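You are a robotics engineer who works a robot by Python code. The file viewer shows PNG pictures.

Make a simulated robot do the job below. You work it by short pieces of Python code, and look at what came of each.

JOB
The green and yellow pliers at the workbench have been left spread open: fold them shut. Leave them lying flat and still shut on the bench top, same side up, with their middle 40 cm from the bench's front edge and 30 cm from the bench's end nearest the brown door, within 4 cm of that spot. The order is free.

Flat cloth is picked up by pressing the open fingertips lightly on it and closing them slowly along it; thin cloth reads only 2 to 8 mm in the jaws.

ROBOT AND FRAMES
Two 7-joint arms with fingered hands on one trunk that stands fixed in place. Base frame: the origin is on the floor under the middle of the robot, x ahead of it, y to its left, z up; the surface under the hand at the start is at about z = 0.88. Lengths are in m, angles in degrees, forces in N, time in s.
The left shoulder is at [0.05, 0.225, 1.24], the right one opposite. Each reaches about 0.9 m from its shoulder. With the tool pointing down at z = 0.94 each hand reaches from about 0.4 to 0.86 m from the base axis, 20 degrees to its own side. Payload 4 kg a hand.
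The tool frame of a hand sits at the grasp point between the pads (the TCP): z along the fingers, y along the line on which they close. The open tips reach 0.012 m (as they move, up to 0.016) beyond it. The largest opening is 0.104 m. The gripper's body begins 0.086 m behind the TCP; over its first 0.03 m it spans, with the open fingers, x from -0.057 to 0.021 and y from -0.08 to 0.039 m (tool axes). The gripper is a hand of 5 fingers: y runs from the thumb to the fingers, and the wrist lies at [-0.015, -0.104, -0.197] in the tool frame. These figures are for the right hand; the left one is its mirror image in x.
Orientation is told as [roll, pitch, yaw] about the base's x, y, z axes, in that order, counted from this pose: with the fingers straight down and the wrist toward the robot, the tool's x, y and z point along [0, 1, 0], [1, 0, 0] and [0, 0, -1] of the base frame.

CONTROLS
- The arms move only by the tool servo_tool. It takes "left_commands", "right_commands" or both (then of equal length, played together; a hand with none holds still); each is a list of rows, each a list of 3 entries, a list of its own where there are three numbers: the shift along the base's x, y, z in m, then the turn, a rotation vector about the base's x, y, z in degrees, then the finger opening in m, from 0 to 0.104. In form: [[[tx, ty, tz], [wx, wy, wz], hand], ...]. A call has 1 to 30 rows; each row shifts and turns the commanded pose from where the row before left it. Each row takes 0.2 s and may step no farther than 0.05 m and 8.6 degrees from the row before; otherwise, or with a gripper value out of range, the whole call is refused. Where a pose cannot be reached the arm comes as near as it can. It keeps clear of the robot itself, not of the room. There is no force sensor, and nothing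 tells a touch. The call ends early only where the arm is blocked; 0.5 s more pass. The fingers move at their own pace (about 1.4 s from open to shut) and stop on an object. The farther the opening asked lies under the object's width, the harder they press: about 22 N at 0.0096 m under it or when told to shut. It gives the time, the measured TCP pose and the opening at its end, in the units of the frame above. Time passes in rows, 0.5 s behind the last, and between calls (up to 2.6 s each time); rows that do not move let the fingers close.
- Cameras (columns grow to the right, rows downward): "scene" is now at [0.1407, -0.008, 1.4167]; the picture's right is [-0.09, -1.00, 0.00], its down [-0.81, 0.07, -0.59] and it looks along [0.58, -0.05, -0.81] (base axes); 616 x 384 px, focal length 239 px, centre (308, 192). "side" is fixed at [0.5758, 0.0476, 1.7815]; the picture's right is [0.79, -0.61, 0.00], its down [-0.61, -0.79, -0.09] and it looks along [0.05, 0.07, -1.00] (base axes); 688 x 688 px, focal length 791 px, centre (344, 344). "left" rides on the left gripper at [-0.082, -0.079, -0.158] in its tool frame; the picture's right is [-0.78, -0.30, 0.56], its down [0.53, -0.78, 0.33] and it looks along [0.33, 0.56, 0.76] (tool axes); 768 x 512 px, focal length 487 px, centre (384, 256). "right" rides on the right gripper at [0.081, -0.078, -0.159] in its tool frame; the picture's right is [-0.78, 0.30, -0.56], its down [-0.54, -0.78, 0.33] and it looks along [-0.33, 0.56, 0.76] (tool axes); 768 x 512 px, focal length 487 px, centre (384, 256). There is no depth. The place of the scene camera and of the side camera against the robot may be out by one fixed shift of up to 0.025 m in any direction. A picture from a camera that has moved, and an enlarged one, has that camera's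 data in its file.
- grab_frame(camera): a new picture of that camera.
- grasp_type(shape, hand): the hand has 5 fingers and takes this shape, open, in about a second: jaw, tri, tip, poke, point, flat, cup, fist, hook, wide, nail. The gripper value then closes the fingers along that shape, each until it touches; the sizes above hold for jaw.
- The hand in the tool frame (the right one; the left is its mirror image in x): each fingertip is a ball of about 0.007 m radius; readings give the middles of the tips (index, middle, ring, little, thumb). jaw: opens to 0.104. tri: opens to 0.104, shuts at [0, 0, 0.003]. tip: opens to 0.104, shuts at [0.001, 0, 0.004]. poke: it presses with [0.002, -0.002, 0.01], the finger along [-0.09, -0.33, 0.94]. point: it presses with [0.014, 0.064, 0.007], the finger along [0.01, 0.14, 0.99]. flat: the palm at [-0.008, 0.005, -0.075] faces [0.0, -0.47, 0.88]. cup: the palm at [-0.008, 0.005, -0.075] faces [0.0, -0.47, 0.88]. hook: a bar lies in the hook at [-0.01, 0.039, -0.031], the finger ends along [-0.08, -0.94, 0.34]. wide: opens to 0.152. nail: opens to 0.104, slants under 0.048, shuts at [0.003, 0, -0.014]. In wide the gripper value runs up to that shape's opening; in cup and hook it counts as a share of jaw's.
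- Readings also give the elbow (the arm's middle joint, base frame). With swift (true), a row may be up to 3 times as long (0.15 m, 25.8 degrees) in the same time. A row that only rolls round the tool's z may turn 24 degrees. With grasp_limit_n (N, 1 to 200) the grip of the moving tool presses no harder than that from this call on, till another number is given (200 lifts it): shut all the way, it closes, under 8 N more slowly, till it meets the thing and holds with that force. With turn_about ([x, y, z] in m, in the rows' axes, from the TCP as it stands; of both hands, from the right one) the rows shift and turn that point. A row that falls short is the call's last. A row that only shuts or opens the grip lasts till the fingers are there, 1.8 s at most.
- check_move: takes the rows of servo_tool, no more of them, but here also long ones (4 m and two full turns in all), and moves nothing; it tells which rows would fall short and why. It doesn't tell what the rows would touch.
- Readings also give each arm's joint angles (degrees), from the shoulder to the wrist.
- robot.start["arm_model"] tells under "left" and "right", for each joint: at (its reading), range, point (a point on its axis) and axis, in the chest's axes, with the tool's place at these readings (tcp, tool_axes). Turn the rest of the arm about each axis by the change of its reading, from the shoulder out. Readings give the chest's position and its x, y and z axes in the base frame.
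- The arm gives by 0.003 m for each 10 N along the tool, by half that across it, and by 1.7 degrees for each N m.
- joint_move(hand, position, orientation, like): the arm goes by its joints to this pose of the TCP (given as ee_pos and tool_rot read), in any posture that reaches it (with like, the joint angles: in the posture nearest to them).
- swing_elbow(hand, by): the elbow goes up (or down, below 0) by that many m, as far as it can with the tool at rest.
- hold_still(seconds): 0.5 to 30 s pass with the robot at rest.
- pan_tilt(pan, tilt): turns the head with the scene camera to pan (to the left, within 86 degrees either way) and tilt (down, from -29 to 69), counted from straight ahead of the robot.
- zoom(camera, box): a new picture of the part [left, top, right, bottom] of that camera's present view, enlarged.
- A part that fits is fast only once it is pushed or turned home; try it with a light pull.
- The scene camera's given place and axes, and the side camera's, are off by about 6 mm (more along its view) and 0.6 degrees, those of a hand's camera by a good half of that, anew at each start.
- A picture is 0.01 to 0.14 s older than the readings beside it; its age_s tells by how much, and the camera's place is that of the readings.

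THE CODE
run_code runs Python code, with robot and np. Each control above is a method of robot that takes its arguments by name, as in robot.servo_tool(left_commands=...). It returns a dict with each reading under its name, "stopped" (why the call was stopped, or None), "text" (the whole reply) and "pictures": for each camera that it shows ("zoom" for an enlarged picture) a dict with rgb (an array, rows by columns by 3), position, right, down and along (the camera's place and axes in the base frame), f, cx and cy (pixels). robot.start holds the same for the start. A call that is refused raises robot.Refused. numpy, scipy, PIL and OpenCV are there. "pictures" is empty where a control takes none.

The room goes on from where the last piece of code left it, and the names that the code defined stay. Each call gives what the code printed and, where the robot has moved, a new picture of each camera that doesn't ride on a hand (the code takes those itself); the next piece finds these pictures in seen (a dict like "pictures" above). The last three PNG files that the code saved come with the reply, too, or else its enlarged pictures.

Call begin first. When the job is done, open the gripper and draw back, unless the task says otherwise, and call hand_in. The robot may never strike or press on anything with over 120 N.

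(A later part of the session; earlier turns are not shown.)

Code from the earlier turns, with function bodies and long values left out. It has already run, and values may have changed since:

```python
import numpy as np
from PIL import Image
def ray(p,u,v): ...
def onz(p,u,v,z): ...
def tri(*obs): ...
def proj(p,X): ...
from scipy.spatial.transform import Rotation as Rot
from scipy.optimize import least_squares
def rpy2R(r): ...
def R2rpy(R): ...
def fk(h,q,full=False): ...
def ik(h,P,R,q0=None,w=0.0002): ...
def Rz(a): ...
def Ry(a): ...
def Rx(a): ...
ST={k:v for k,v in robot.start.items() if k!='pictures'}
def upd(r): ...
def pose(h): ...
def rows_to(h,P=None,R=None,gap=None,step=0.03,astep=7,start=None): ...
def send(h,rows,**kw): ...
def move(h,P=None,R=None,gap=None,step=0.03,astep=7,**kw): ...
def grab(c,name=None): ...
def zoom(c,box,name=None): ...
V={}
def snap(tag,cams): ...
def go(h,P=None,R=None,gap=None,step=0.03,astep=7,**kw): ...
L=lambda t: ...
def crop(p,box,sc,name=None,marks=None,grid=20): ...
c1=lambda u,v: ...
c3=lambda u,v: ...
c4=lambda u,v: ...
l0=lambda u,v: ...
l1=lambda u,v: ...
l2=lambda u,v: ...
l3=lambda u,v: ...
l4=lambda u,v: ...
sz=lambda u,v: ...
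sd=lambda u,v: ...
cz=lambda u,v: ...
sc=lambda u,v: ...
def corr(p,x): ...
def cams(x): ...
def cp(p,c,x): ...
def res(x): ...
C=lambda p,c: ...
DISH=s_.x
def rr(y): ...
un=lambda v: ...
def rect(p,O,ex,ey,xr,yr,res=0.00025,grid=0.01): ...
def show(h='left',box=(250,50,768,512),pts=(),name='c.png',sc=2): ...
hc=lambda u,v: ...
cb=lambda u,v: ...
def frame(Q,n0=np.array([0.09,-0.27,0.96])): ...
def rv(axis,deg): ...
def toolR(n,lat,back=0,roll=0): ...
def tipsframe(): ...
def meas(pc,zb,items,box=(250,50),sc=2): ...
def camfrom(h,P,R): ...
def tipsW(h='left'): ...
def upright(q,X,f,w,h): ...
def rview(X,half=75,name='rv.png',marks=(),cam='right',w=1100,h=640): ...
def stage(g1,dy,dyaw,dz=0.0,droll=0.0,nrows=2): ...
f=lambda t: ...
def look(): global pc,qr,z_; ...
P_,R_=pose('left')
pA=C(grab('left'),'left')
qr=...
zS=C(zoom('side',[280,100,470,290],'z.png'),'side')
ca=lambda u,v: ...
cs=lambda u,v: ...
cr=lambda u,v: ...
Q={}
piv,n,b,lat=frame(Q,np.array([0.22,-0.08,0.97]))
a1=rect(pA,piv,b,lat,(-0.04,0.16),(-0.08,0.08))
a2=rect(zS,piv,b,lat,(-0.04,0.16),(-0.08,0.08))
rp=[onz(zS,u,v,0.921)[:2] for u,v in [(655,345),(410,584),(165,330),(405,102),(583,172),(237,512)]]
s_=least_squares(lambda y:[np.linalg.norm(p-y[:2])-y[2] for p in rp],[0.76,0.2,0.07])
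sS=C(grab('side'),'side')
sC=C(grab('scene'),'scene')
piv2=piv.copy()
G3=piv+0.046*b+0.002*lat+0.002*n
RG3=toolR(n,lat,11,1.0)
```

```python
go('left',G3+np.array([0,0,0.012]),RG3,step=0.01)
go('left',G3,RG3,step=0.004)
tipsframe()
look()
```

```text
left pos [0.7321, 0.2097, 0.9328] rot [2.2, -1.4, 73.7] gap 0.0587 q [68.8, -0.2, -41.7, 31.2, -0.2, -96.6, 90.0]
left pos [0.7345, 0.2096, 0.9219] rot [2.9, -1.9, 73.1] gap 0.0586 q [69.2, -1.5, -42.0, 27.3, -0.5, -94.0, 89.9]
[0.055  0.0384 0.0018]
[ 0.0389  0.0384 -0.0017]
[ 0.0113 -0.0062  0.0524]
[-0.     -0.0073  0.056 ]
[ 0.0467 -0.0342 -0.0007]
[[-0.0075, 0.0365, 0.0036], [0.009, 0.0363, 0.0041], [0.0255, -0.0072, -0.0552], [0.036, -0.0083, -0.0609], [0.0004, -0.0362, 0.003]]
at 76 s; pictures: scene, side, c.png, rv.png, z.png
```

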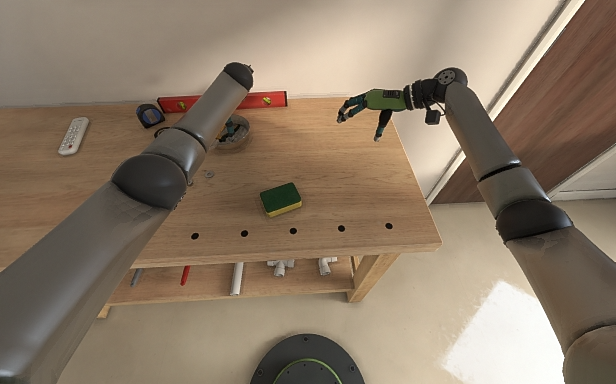

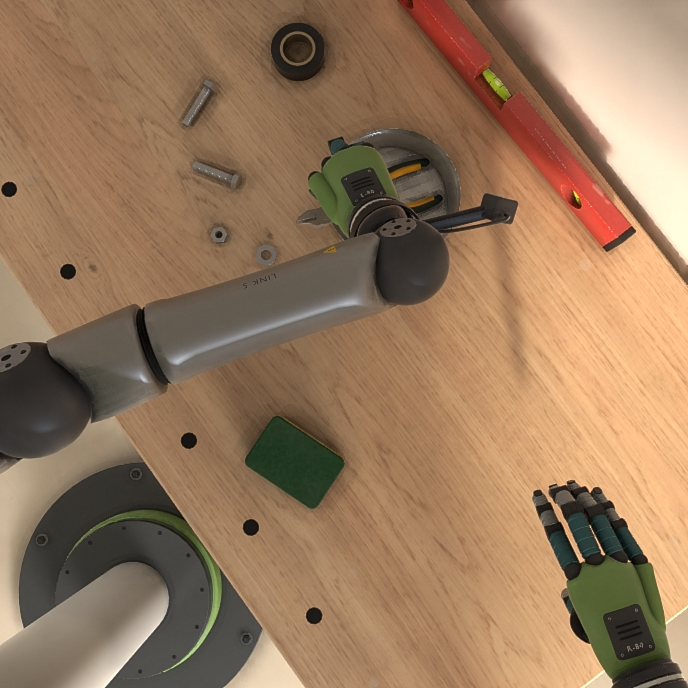

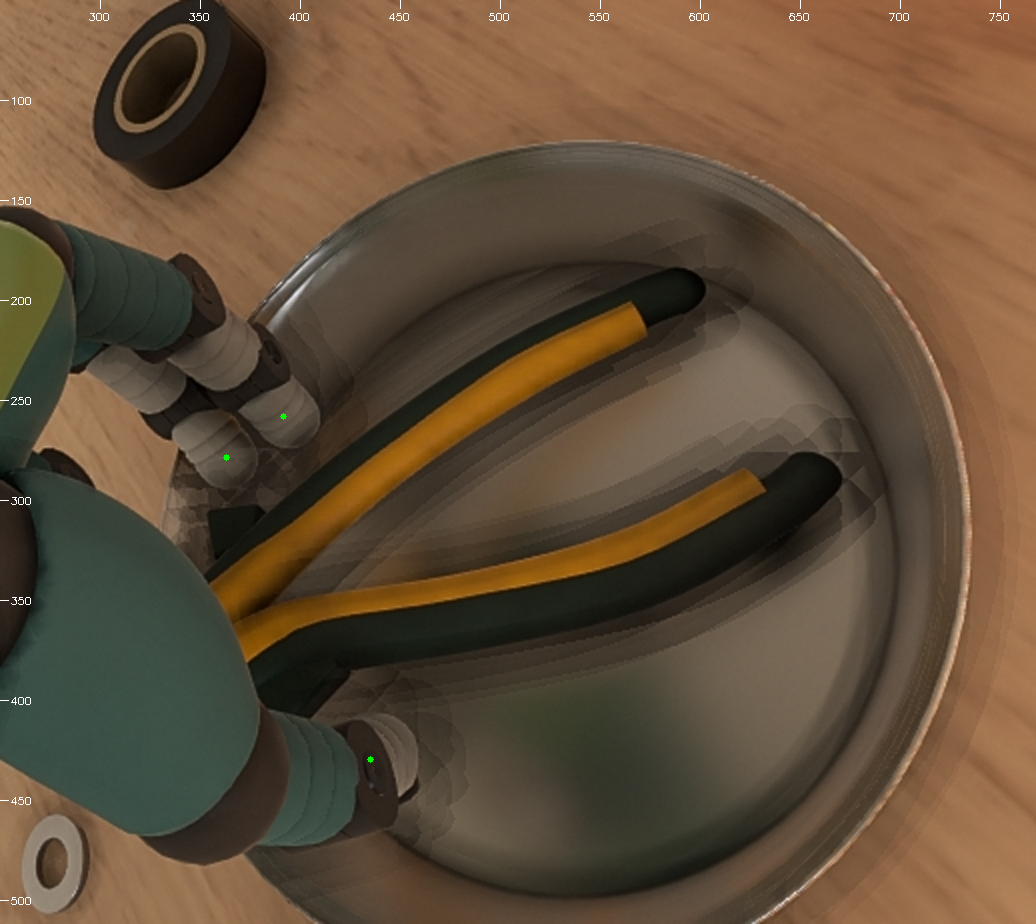

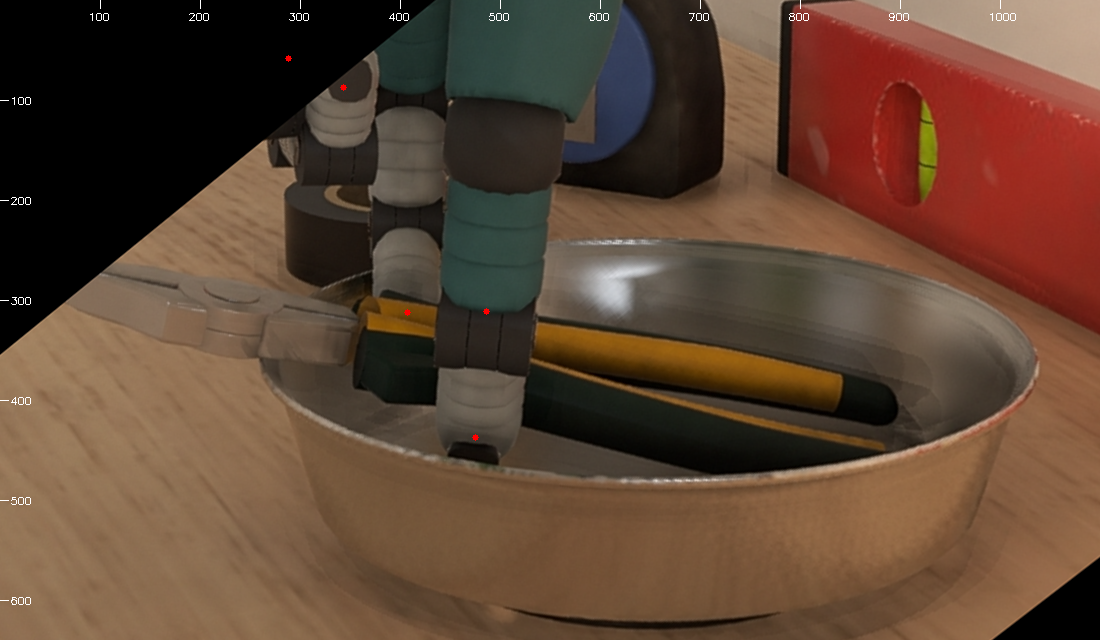

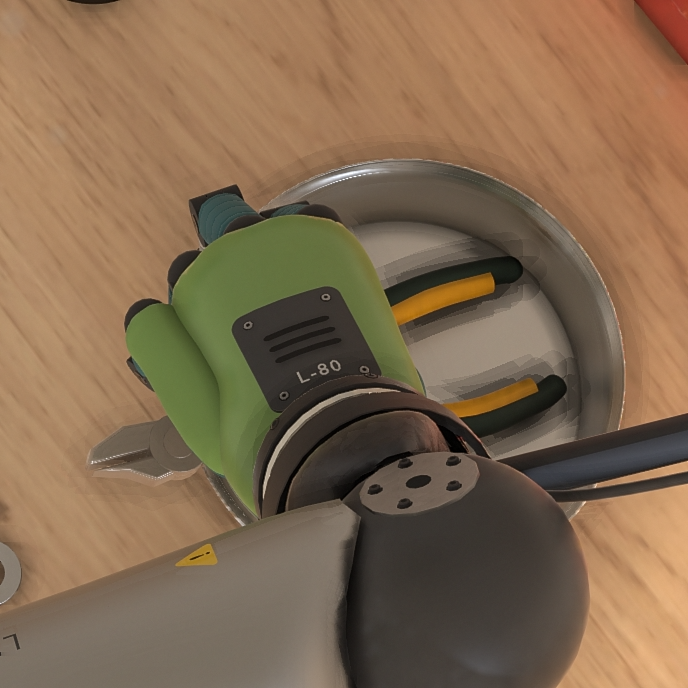

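```python
send('left',[[[0,0,0],[0,0,0],0.052],[[0,0,0],[0,0,0],0.046]],grasp_limit_n=16)
tipsframe()
send('left',[[[0,0,0],[0,0,0],0.0]]*3)
tipsframe()
look()
```

```text
left pos [0.7345, 0.2096, 0.922] rot [2.9, -1.9, 73.1] gap 0.045 q [69.2, -1.5, -42.0, 27.3, -0.5, -94.0, 89.9]
[0.056  0.032  0.0017]
[ 0.0385  0.0322 -0.0015]
[ 0.0113 -0.0062  0.0525]
[-0.0001 -0.0073  0.0561]
[ 0.0469 -0.0294 -0.0008]
left pos [0.7344, 0.2097, 0.9219] rot [2.9, -1.9, 73.1] gap 0.0316 q [69.1, -1.4, -42.0, 27.5, -0.5, -94.1, 89.9]
[0.0571 0.0274 0.0016]
[ 0.0389  0.0231 -0.0023]
[ 0.0106 -0.0065  0.0569]
[-0.0017 -0.0062  0.0618]
[ 0.0457 -0.0211 -0.0009]
[[-0.0097, 0.0255, 0.004], [0.0088, 0.0209, 0.0043], [0.0253, -0.0074, -0.0598], [0.0364, -0.0071, -0.0669], [0.0014, -0.0232, 0.0032]]
at 80 s; pictures: scene, side, c.png, rv.png, z.png
```

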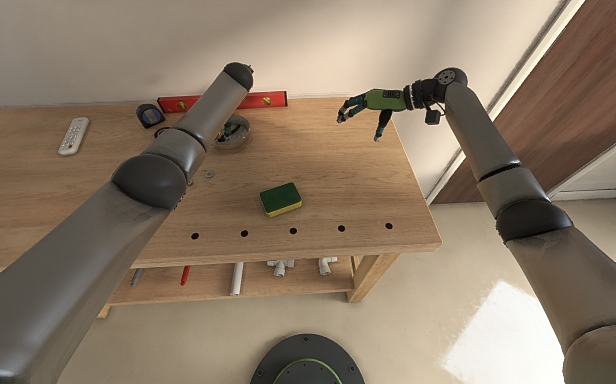

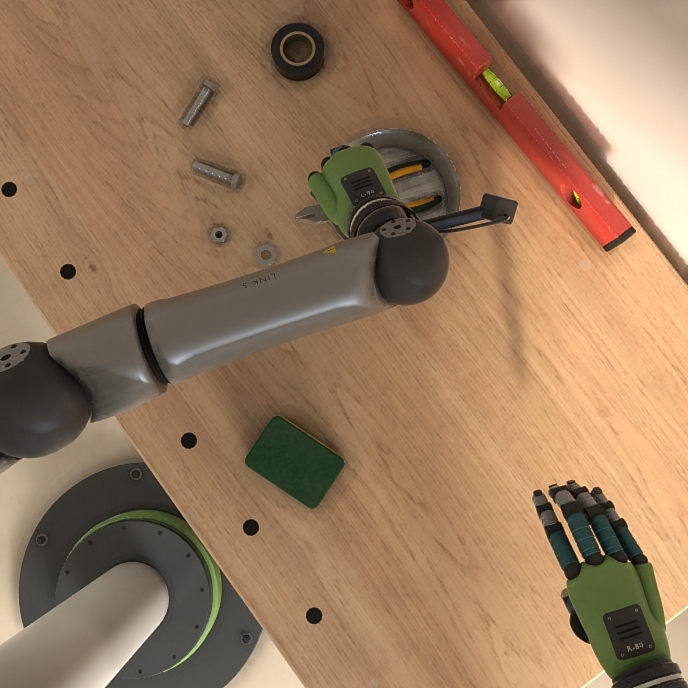

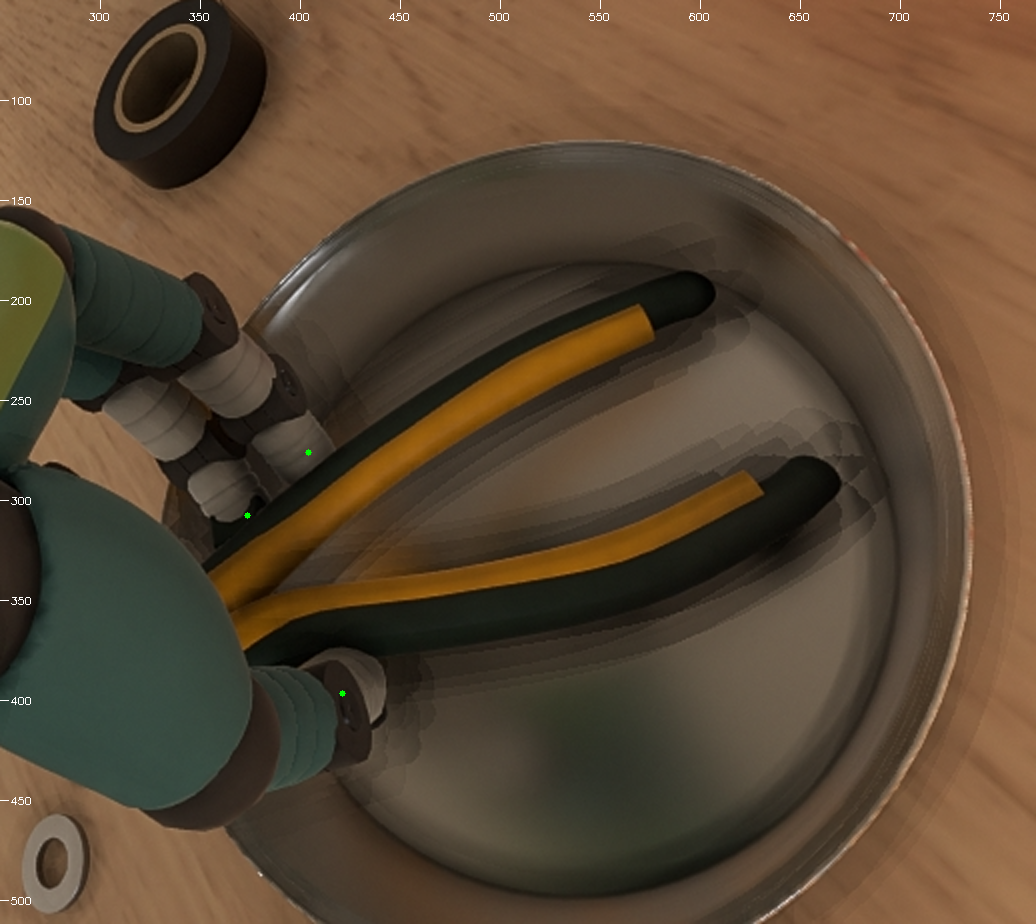

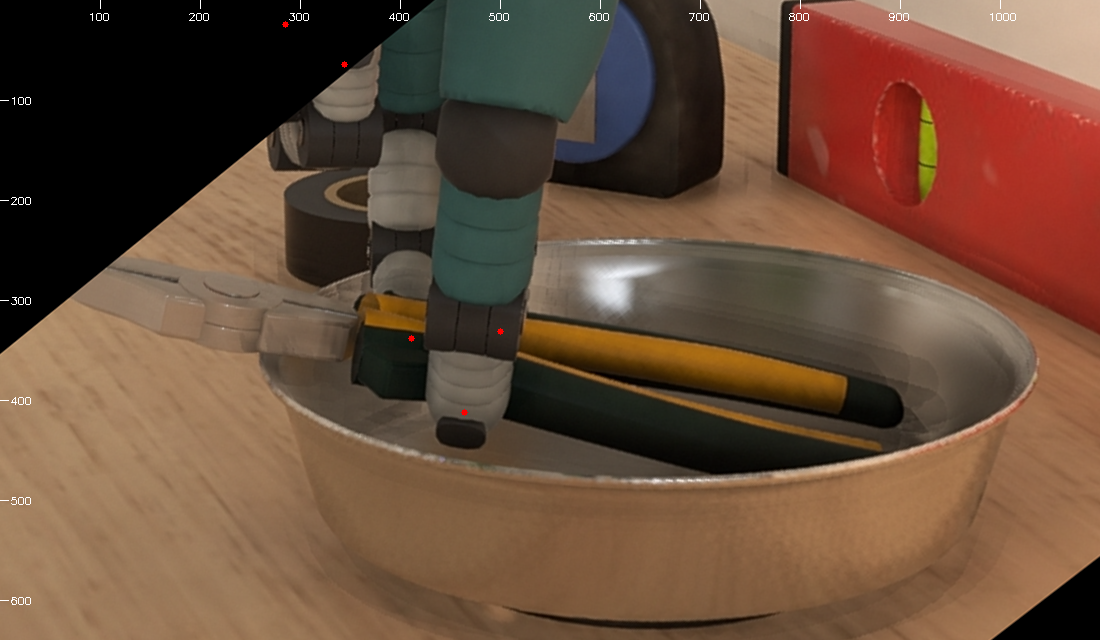

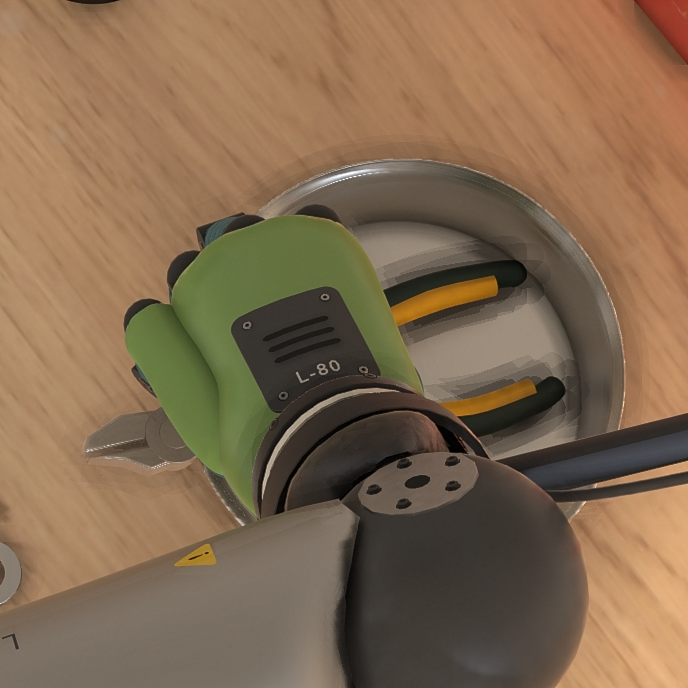

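```python
send('left',[[[-0.0004,0,0.003],[0,0,0],0.0]]*5)
look()
```

```text
left pos [0.7327, 0.2101, 0.9352] rot [2.9, -1.9, 73.1] gap 0.0303 q [69.0, -0.4, -41.7, 31.0, -0.6, -96.9, 89.2]
[[-0.0097, 0.0255, 0.004], [0.0087, 0.0208, 0.0026], [0.0244, -0.005, -0.0658], [0.0373, -0.0043, -0.0698], [0.0003, -0.0232, 0.0031]]
at 81 s; pictures: scene, side, c.png, rv.png, z.png
```

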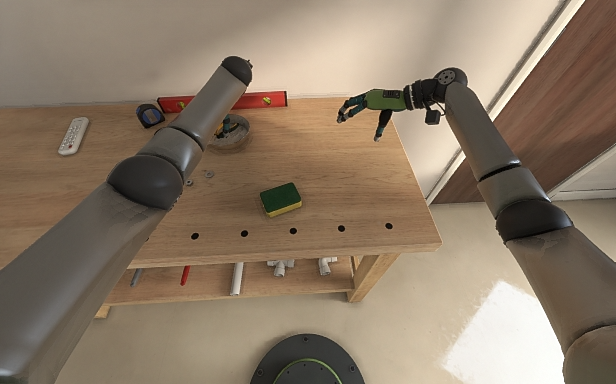

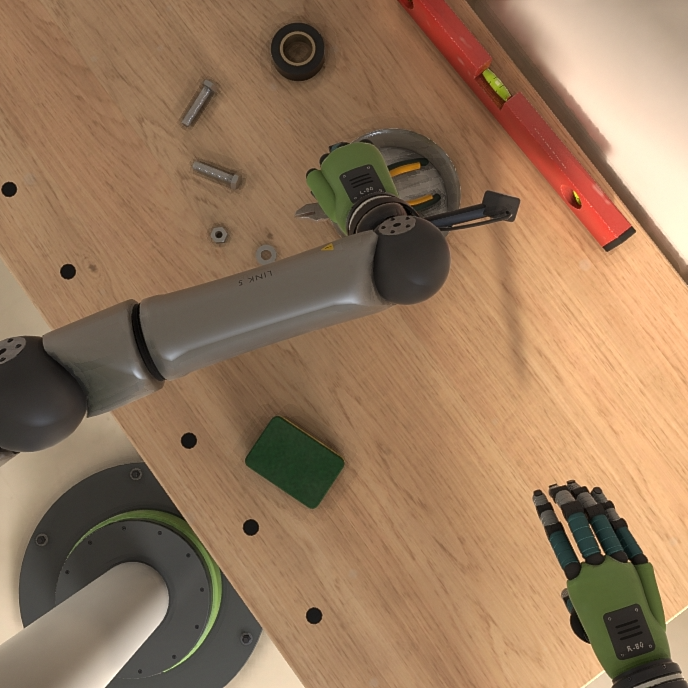

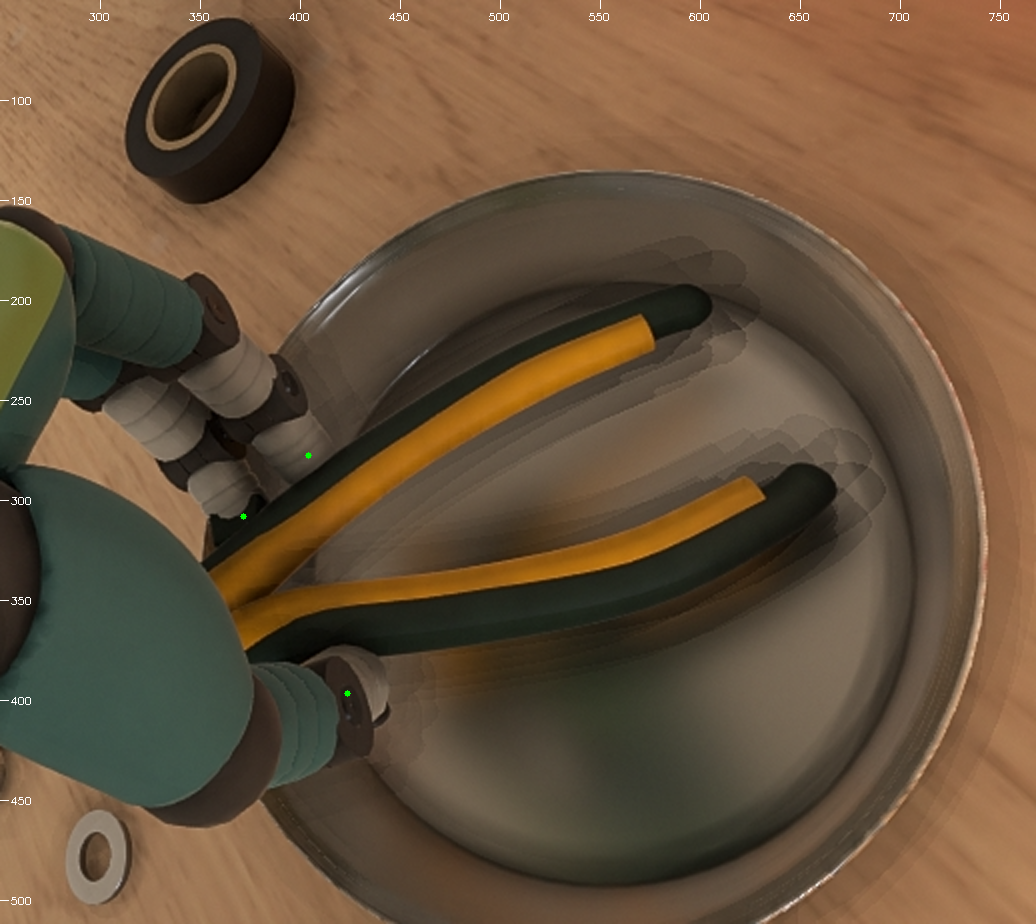

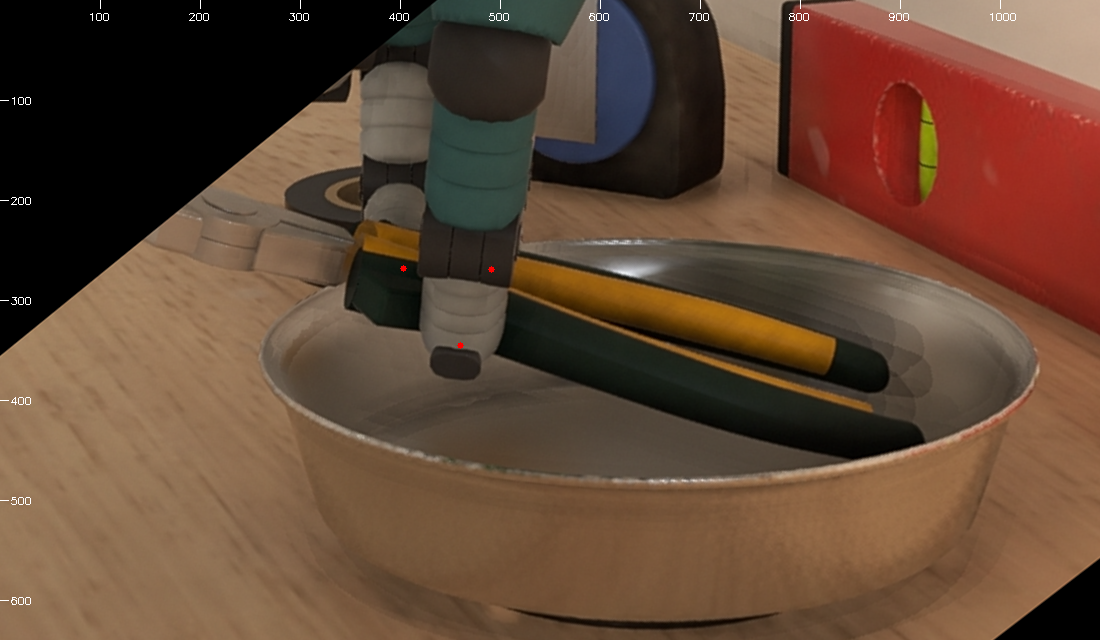

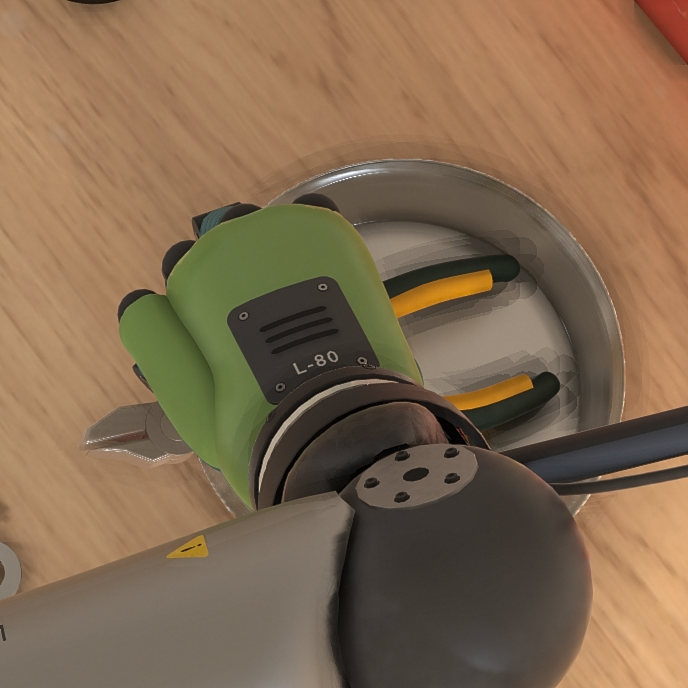

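```python
p_before=grab('left')
send('left',[[[-0.0005,0,0.003],[0,0,0],0.0]]*4)
p_after=grab('left')
Image.fromarray(np.hstack([crop(p_before,(330,130,730,430),2,None,None,50),crop(p_after,(330,130,730,430),2,None,None,50)])).save('c.png')
e1=crop(V['3']['side'],(0,240,330,688),2,None,None,20);e2=crop(sS,(500,560,688,688),4,None,None,20)
E=np.zeros((896,660+752,3),'u1');E[:,:660]=e1;E[:512,660:]=e2;Image.fromarray(E).save('e.png')
crop(V['3']['scene'],(300,80,460,270),5,'e2.png',None,20);
```

```text
left pos [0.7331, 0.2099, 0.9479] rot [2.9, -1.9, 73.1] gap 0.0303 q [69.1, 0.3, -41.5, 33.4, -0.5, -98.9, 88.5]
at 82 s; pictures: scene, side, c.png, e.png, e2.png
```

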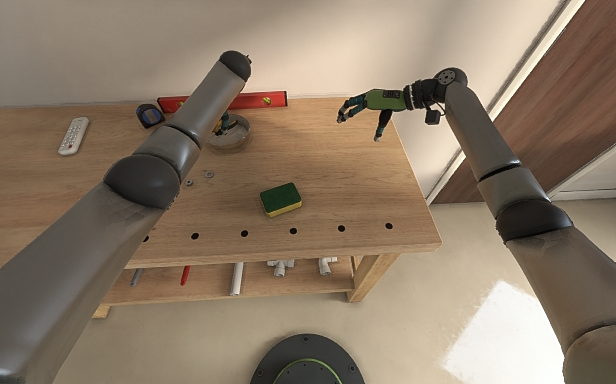

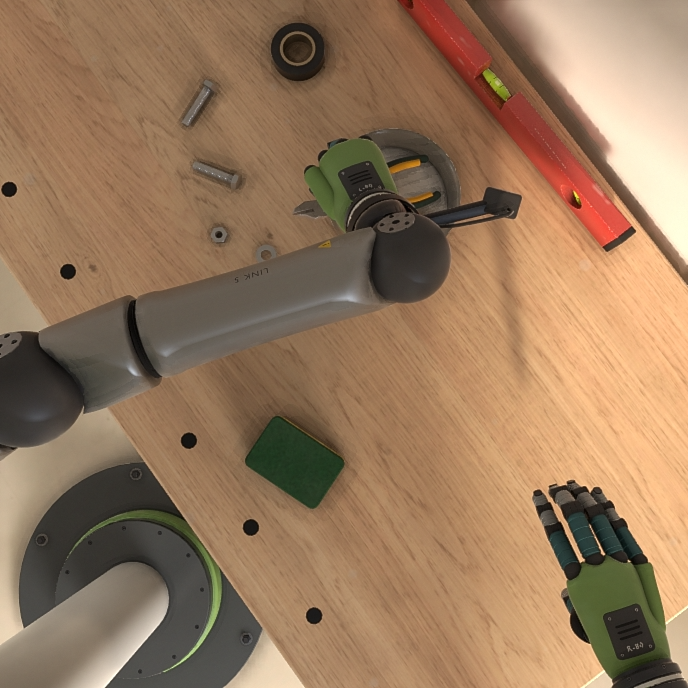

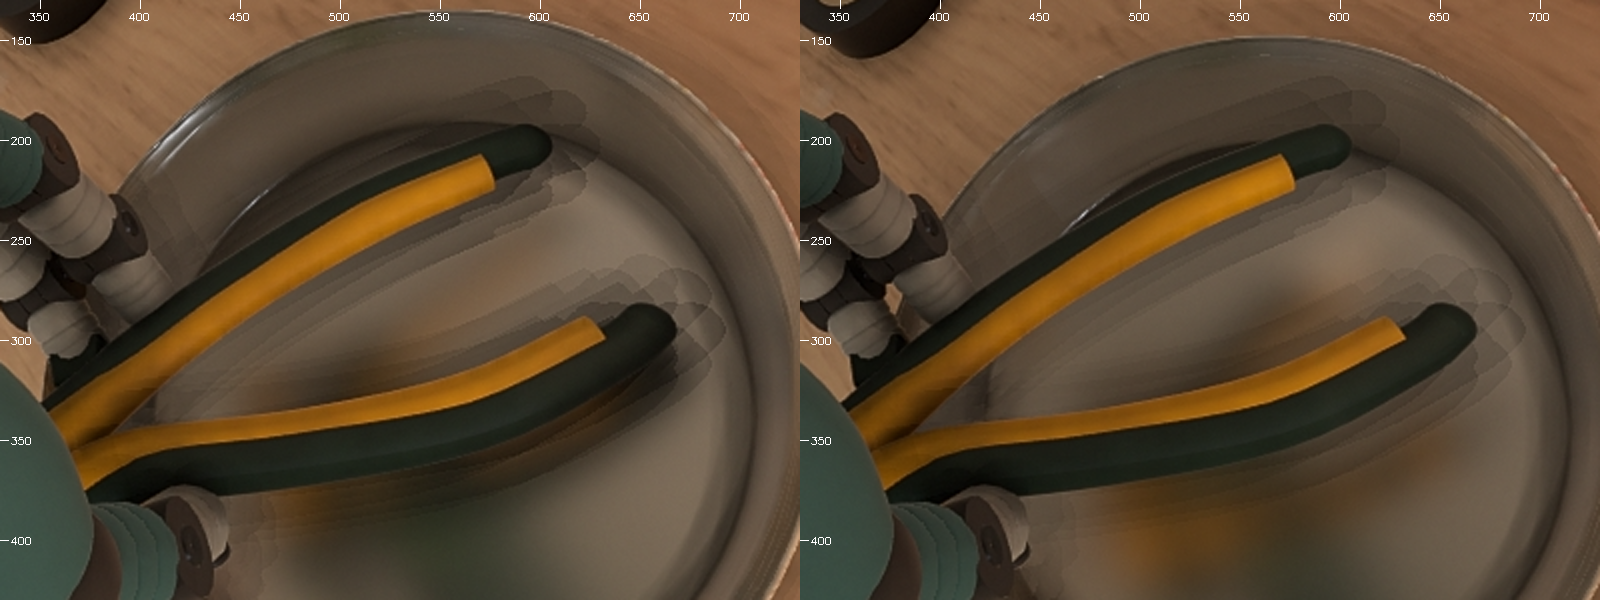

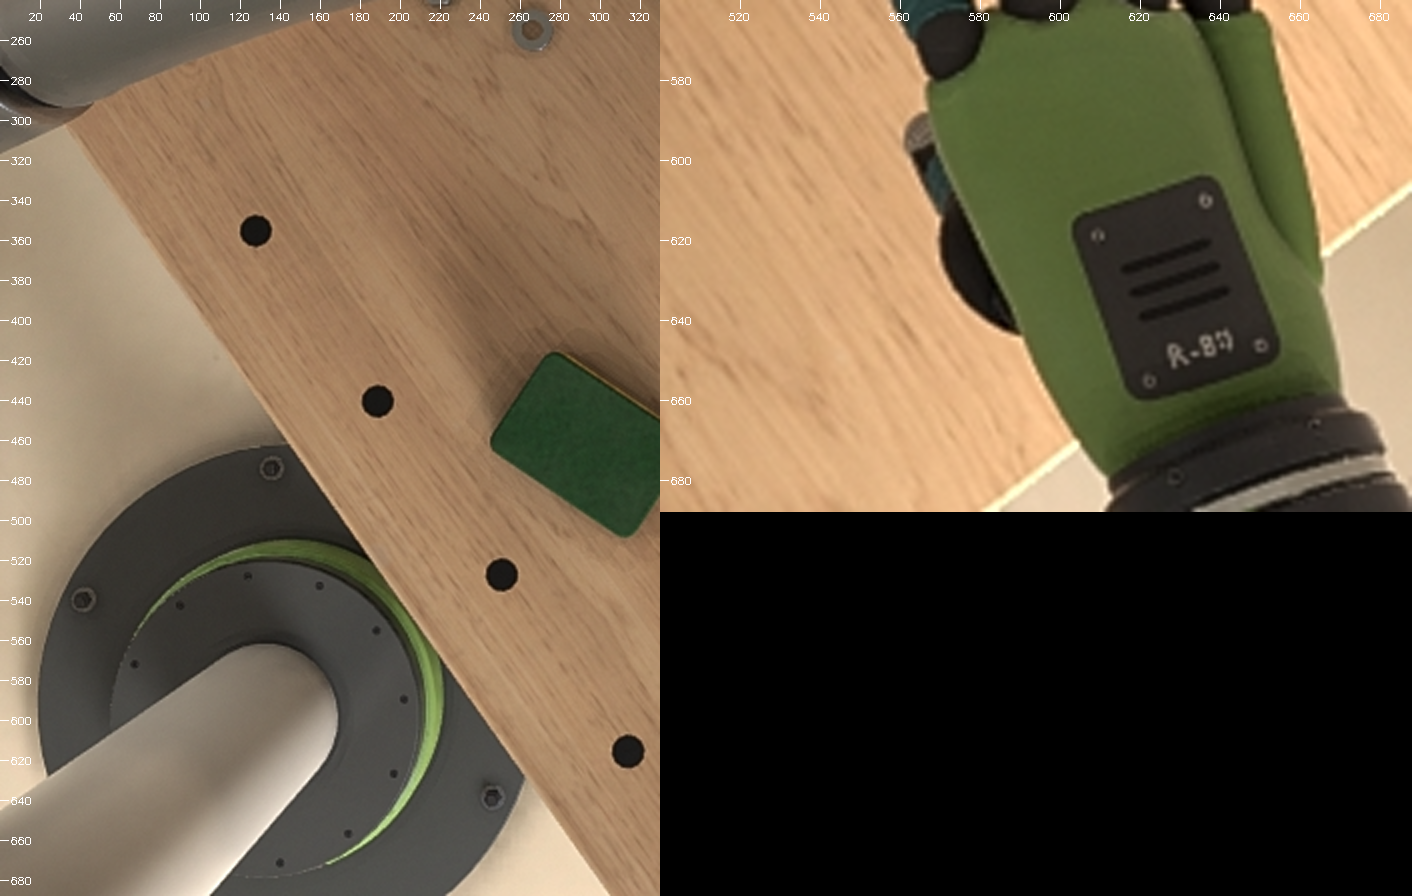

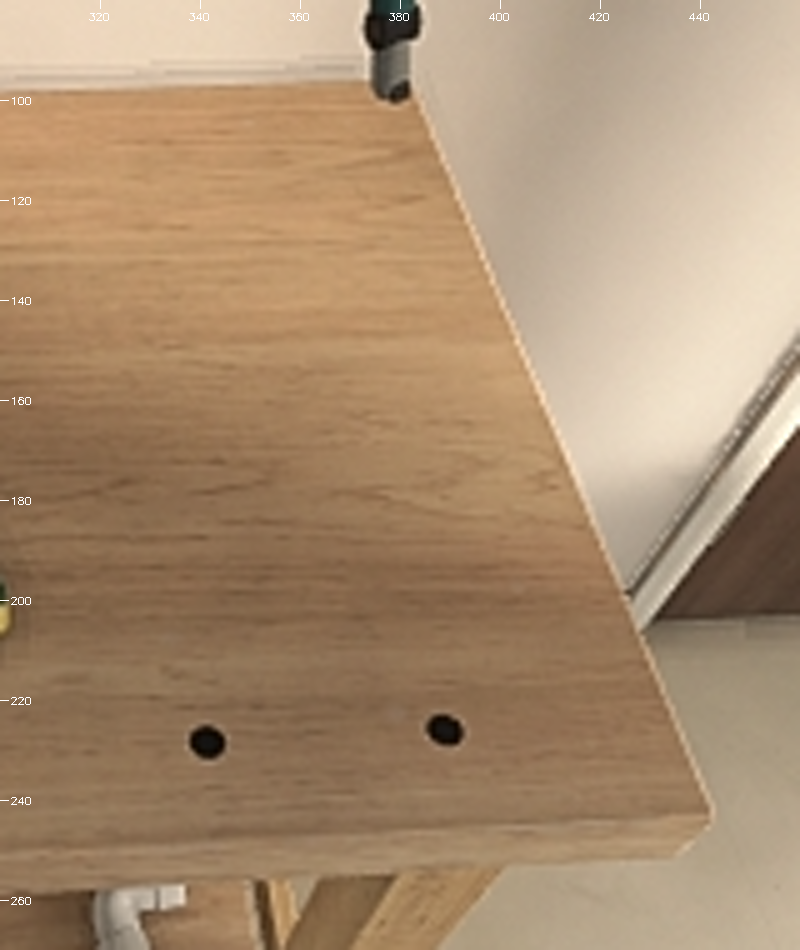

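```python
ZB=0.879
F=np.array([onz(sS,*a,ZB)[:2] for a in [(33,302.5),(145,461.5),(262.5,628.5),(305.5,688)]])
E_=np.array([onz(sS,*a,ZB)[:2] for a in [(584.5,688),(688,608)]]+[onz(sC,*a,ZB)[:2] for a in [(442.5,242.5),(417.5,180),(384,100)]])
print(F,E_,onz(sC,300,250,ZB))
dF=un(F[0]-F[-1]);nF=np.array([dF[1],-dF[0]])
cF=np.mean(F@nF);cE=np.mean(E_@dF);print(dF,nF,F@nF,E_@dF)
TGT=nF*(cF+0.40)+dF*(cE+0.30);print('target',TGT)
def bench(p): return np.array([p[:2]@nF-cF,p[:2]@dF-cE])
send('left',[[[-0.002,0,0.005],[0,0,0],0.0]]*5)
qr=rview([0.74,0.205,0.96],90,marks=tipsW())
pc=show(pts=[])
z_=zoom('side',[270,90,480,300],'z.png')
```

```text
[[ 0.3719  0.3569]
 [ 0.3651  0.1339]
 [ 0.358  -0.0928]
 [ 0.3566 -0.1725]] [[ 0.5988 -0.3612]
 [ 0.7438 -0.3651]
 [ 0.3539 -0.3525]
 [ 0.5461 -0.3607]
 [ 0.9403 -0.3716]] [ 0.364  -0.0108  0.879 ]
[0.0289 0.9996] [ 0.9996 -0.0289] [0.3614 0.361  0.3605 0.3614] [-0.3437 -0.3435 -0.3422 -0.3448 -0.3443]
target [ 0.7595 -0.0657]
left pos [0.7215, 0.2101, 0.9728] rot [2.8, -1.8, 73.1] gap 0.0303 q [68.5, 3.3, -43.2, 42.1, 1.8, -105.0, 88.3]
[[-0.0097, 0.0255, 0.004], [0.0087, 0.0208, 0.0026], [0.0244, -0.005, -0.0658], [0.0373, -0.0043, -0.0698], [0.0003, -0.0232, 0.0031]]
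at 84 s; pictures: scene, side, rv.png, c.png, z.png
```

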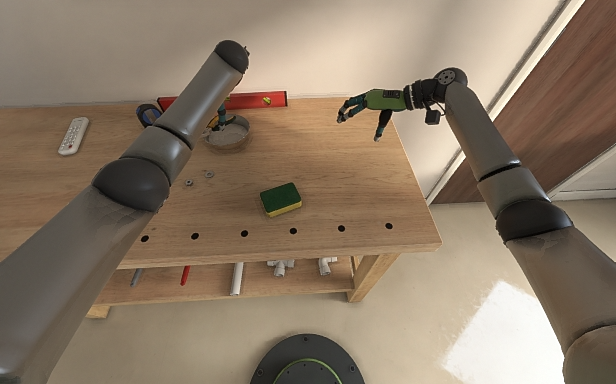

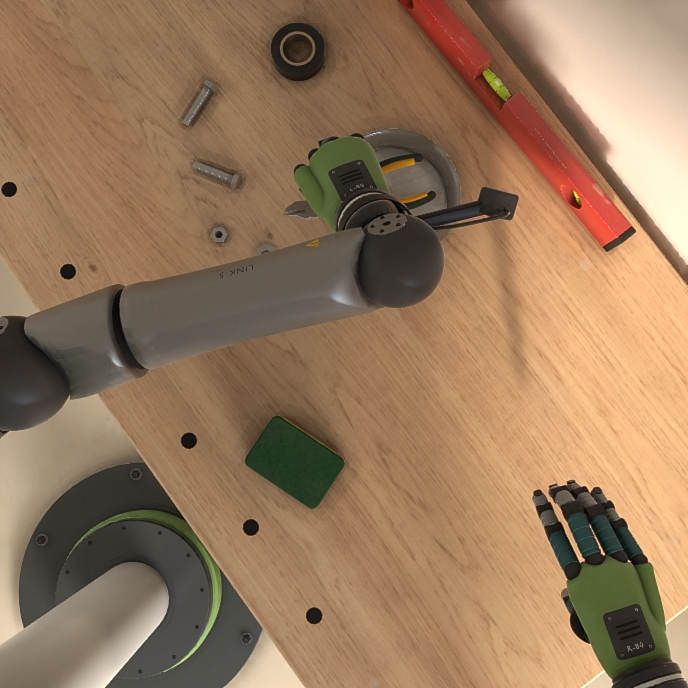

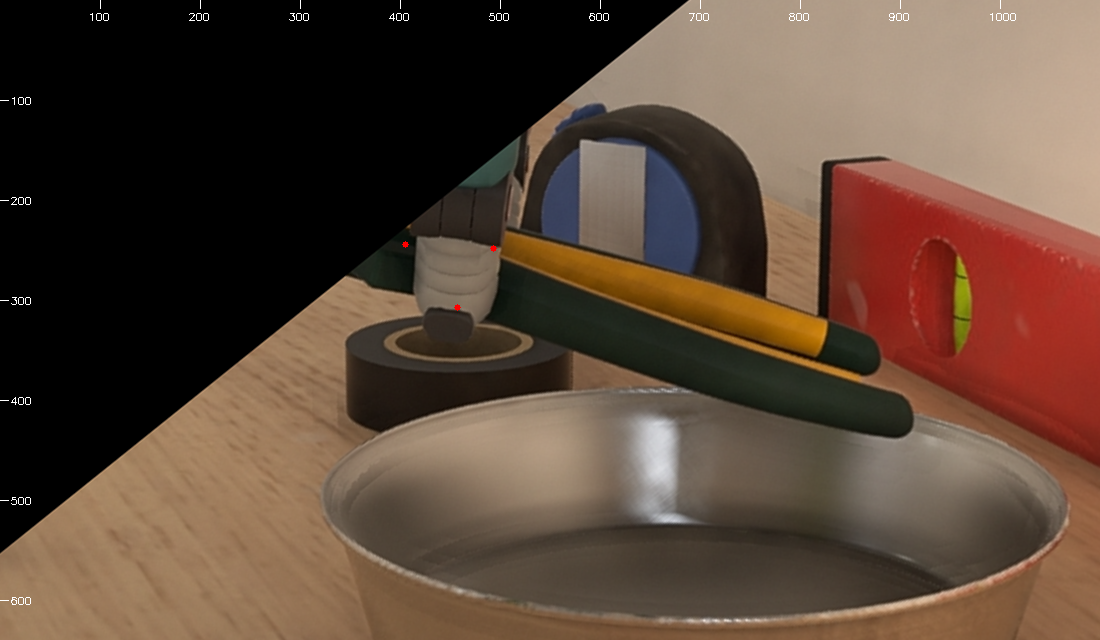

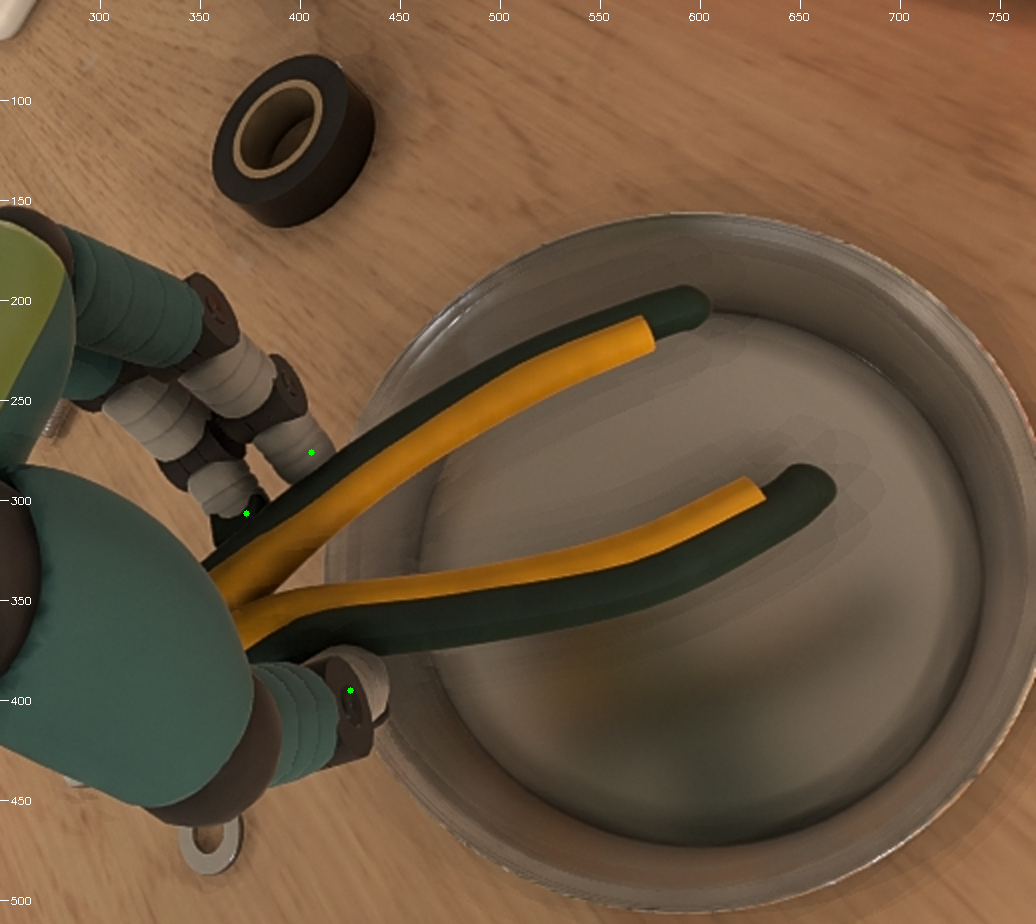

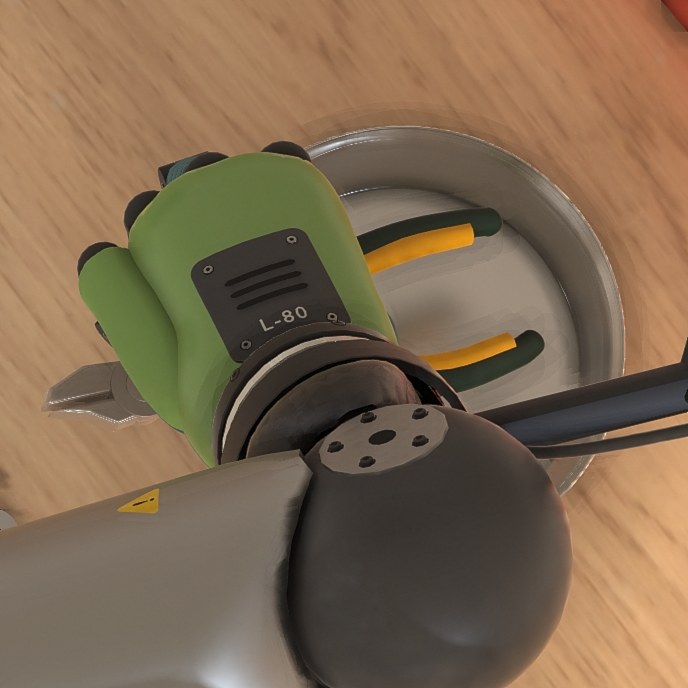

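```python
zb=C(z_,'side');hc=lambda u,v:(pc,250+u/2,50+v/2);cr=lambda u,v:(qr,u+4,v+12)
tA,e1=tri(hc(688,307),(zb,487,222),cr(859,352));tB,e2=tri(hc(808,490),(zb,529,344),cr(891,415))
print(tA,e1,tB,e2,np.linalg.norm(tA-tB))
mid=(tA+tB)/2
P_,R_=pose('left')
o,d=ray(zb,45,406)
ts=np.linspace(0.7,0.9,2001);c=o+ts[:,None]*d
err=np.abs(np.linalg.norm(c-mid,axis=1)-0.1655);c=c[c[:,2]>mid[2]+0.005];jaw=c[np.argmin(np.abs(np.linalg.norm(c-mid,axis=1)-0.1655))];print('jaw',jaw)
tw=tipsW();gc=(tw[0]+tw[1])/4+tw[4]/2;print('grip centre',gc,'dir grip->tail',un(mid-gc),'jaw->tail',un(mid-jaw))
bH=un(mid-(gc+[0,0,0.002]));lH=un(tA-tB);lH=un(lH-bH*(lH@bH));nH=np.cross(bH,lH)
PH=np.array([bH,lH,nH]).T;print(PH)
PinT=R_.T@PH; midT=R_.T@(mid-0.080*bH-P_);print(PinT,midT)
def place_pose(az,z,pitch=0):
    Rp=Rz(az)@Ry(pitch);R=Rp@PinT.T
    return np.r_[TGT,z]-R@midT,R
for az in [-100,-90,-80,-70,-60]:
    P,R=place_pose(az,0.889);print(az,P,R2rpy(R),ik('left',P,R,[64,3,-48,39,2,-87,60]))
go('right',[0.56,-0.32,1.0],rpy2R([0,-15,50]))
pr=grab('right','r.png');print(proj(pr,np.r_[TGT,0.89]),ST['right_elbow'])
```

```text
[0.8089 0.2054 0.9434] [0.0002155173671575359, 0.0020796777819080503, 0.001976065849246155] [0.7947 0.1651 0.9425] [0.00012399567535124897, 0.002043309110680979, 0.0020010226376171053] 0.0428175795369757
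jaw [0.6508 0.2361 0.9878]
grip centre [0.7215 0.2102 0.9696] dir grip->tail [ 0.9104 -0.2824 -0.3024] jaw->tail [ 0.9122 -0.3072 -0.2711]
[[ 0.904   0.3062  0.2985]
 [-0.2805  0.9515 -0.1266]
 [-0.3228  0.0307  0.946 ]]
[[-0.9611 -0.0164 -0.2758]
 [-0.0157  0.9999 -0.0046]
 [ 0.2758 -0.0001 -0.9612]] [-0.0085 -0.0001  0.0036]
-100 [ 0.7611 -0.0566  0.8902] [-16.0097   0.2646  -9.1008] (array([ 63.3216,  -9.5089, -34.416 ,  28.4609,  30.5874, -49.5395,
        18.9866]), np.float64(0.0001869530220579871), np.float64(5.3533858068650134e-05))
-90 [ 0.7595 -0.0565  0.8902] [-16.0097   0.2646   0.8992] (array([ 61.083 ,  -8.3783, -39.4672,  34.9964,  22.5906, -52.2287,
        37.5245]), np.float64(9.059883263711719e-05), np.float64(2.7301539896114833e-05))
-80 [ 0.7579 -0.0566  0.8902] [-16.0097   0.2646  10.8992] (array([ 60.1744,  -8.8979, -42.0852,  37.6571,  14.5022, -55.8694,
        53.1595]), np.float64(5.613035611032445e-05), np.float64(1.229841908298352e-05))
-70 [ 0.7563 -0.057   0.8902] [-16.0097   0.2646  20.8992] (array([ 60.2697, -10.6326, -43.6602,  37.32  ,   7.5191, -59.9907,
        66.6169]), np.float64(4.8568956830271725e-05), np.float64(2.496359735346324e-06))
-60 [ 0.7549 -0.0577  0.8902] [-16.0097   0.2646  30.8992] (array([ 61.5158, -13.4106, -44.8785,  33.8951,   2.2113, -63.8907,
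        78.6089]), np.float64(6.306048407892297e-05), np.float64(7.436923173436063e-06))
right pos [0.559, -0.3215, 1.0007] rot [-0.4, -15.0, 50.3] gap 0.1038 q [29.2, 57.3, -18.3, 96.2, 92.3, -63.3, -37.7]
[352.3831 127.9433] [0.1614, -0.5178, 1.0809]
at 86 s; pictures: scene, side, r.png
```

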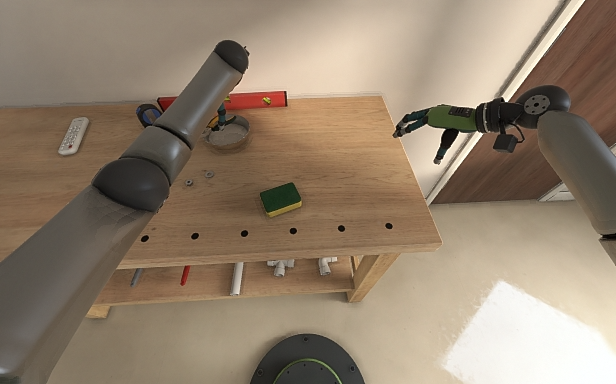

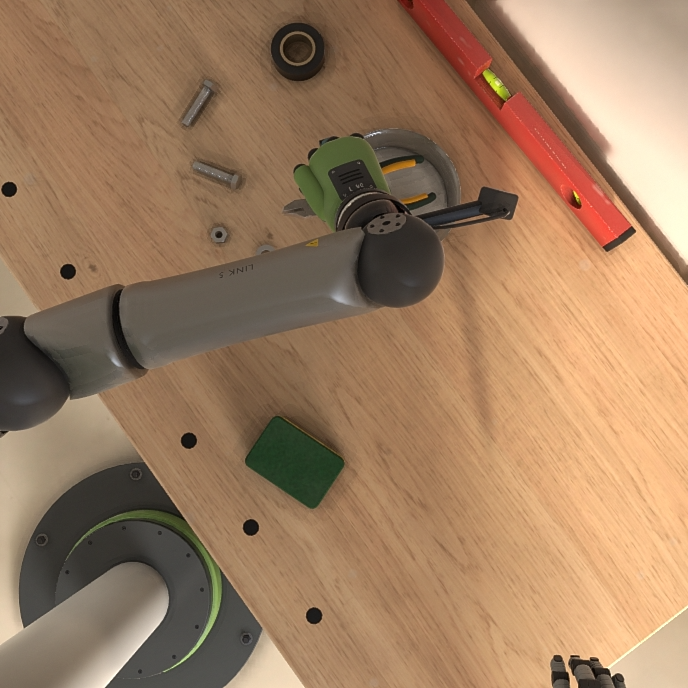

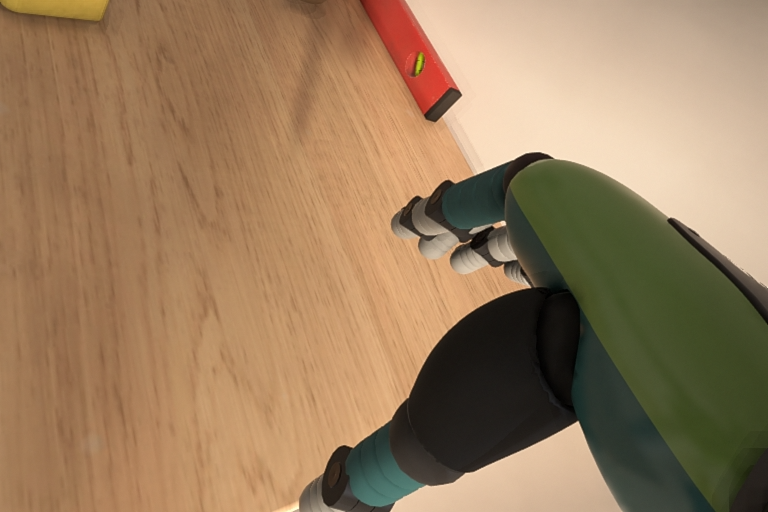

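```python
Pp,Rp=place_pose(-78,0.889)
P_,R_=pose('left')
Rm=Rot.from_rotvec(0.5*Rot.from_matrix(Rp@R_.T).as_rotvec()).as_matrix()@R_
Pm=np.array([0.725,0.07,0.972])
rows=rows_to('left',Pm,Rm,step=0.015,astep=3.5)+rows_to('left',Pp+[0,0,0.03],Rp,step=0.015,astep=3.5,start=(Pm,Rm))
print(len(rows),robot.check_move(left_commands=rows)['text'])
if 'every row is in reach' in robot.check_move(left_commands=rows)['text']:
    send('left',rows);print(ST['left_elbow'])
    pc=show(pts=[])
    qr=rview(np.r_[TGT,0.905],110,marks=tipsW())
```

```text
20 every row is in reach
left fingertips at the last pose, as now bent (base frame): [[0.784, -0.061, 0.919], [0.776, -0.045, 0.914], [0.744, -0.017, 0.976], [0.741, -0.005, 0.977], [0.735, -0.062, 0.917]]
left pos [0.7587, -0.0576, 0.9195] rot [-16.2, 0.4, 13.3] gap 0.0308 q [68.9, -4.0, -65.8, 39.7, 33.2, -56.6, 65.7]
[0.3821, 0.1815, 1.1226]
[[-0.0087, 0.0249, 0.0034], [0.0095, 0.0212, 0.003], [0.0244, -0.005, -0.0658], [0.0373, -0.0043, -0.0698], [0.0005, -0.0232, 0.0027]]
at 90 s; pictures: scene, side, c.png, rv.png
```

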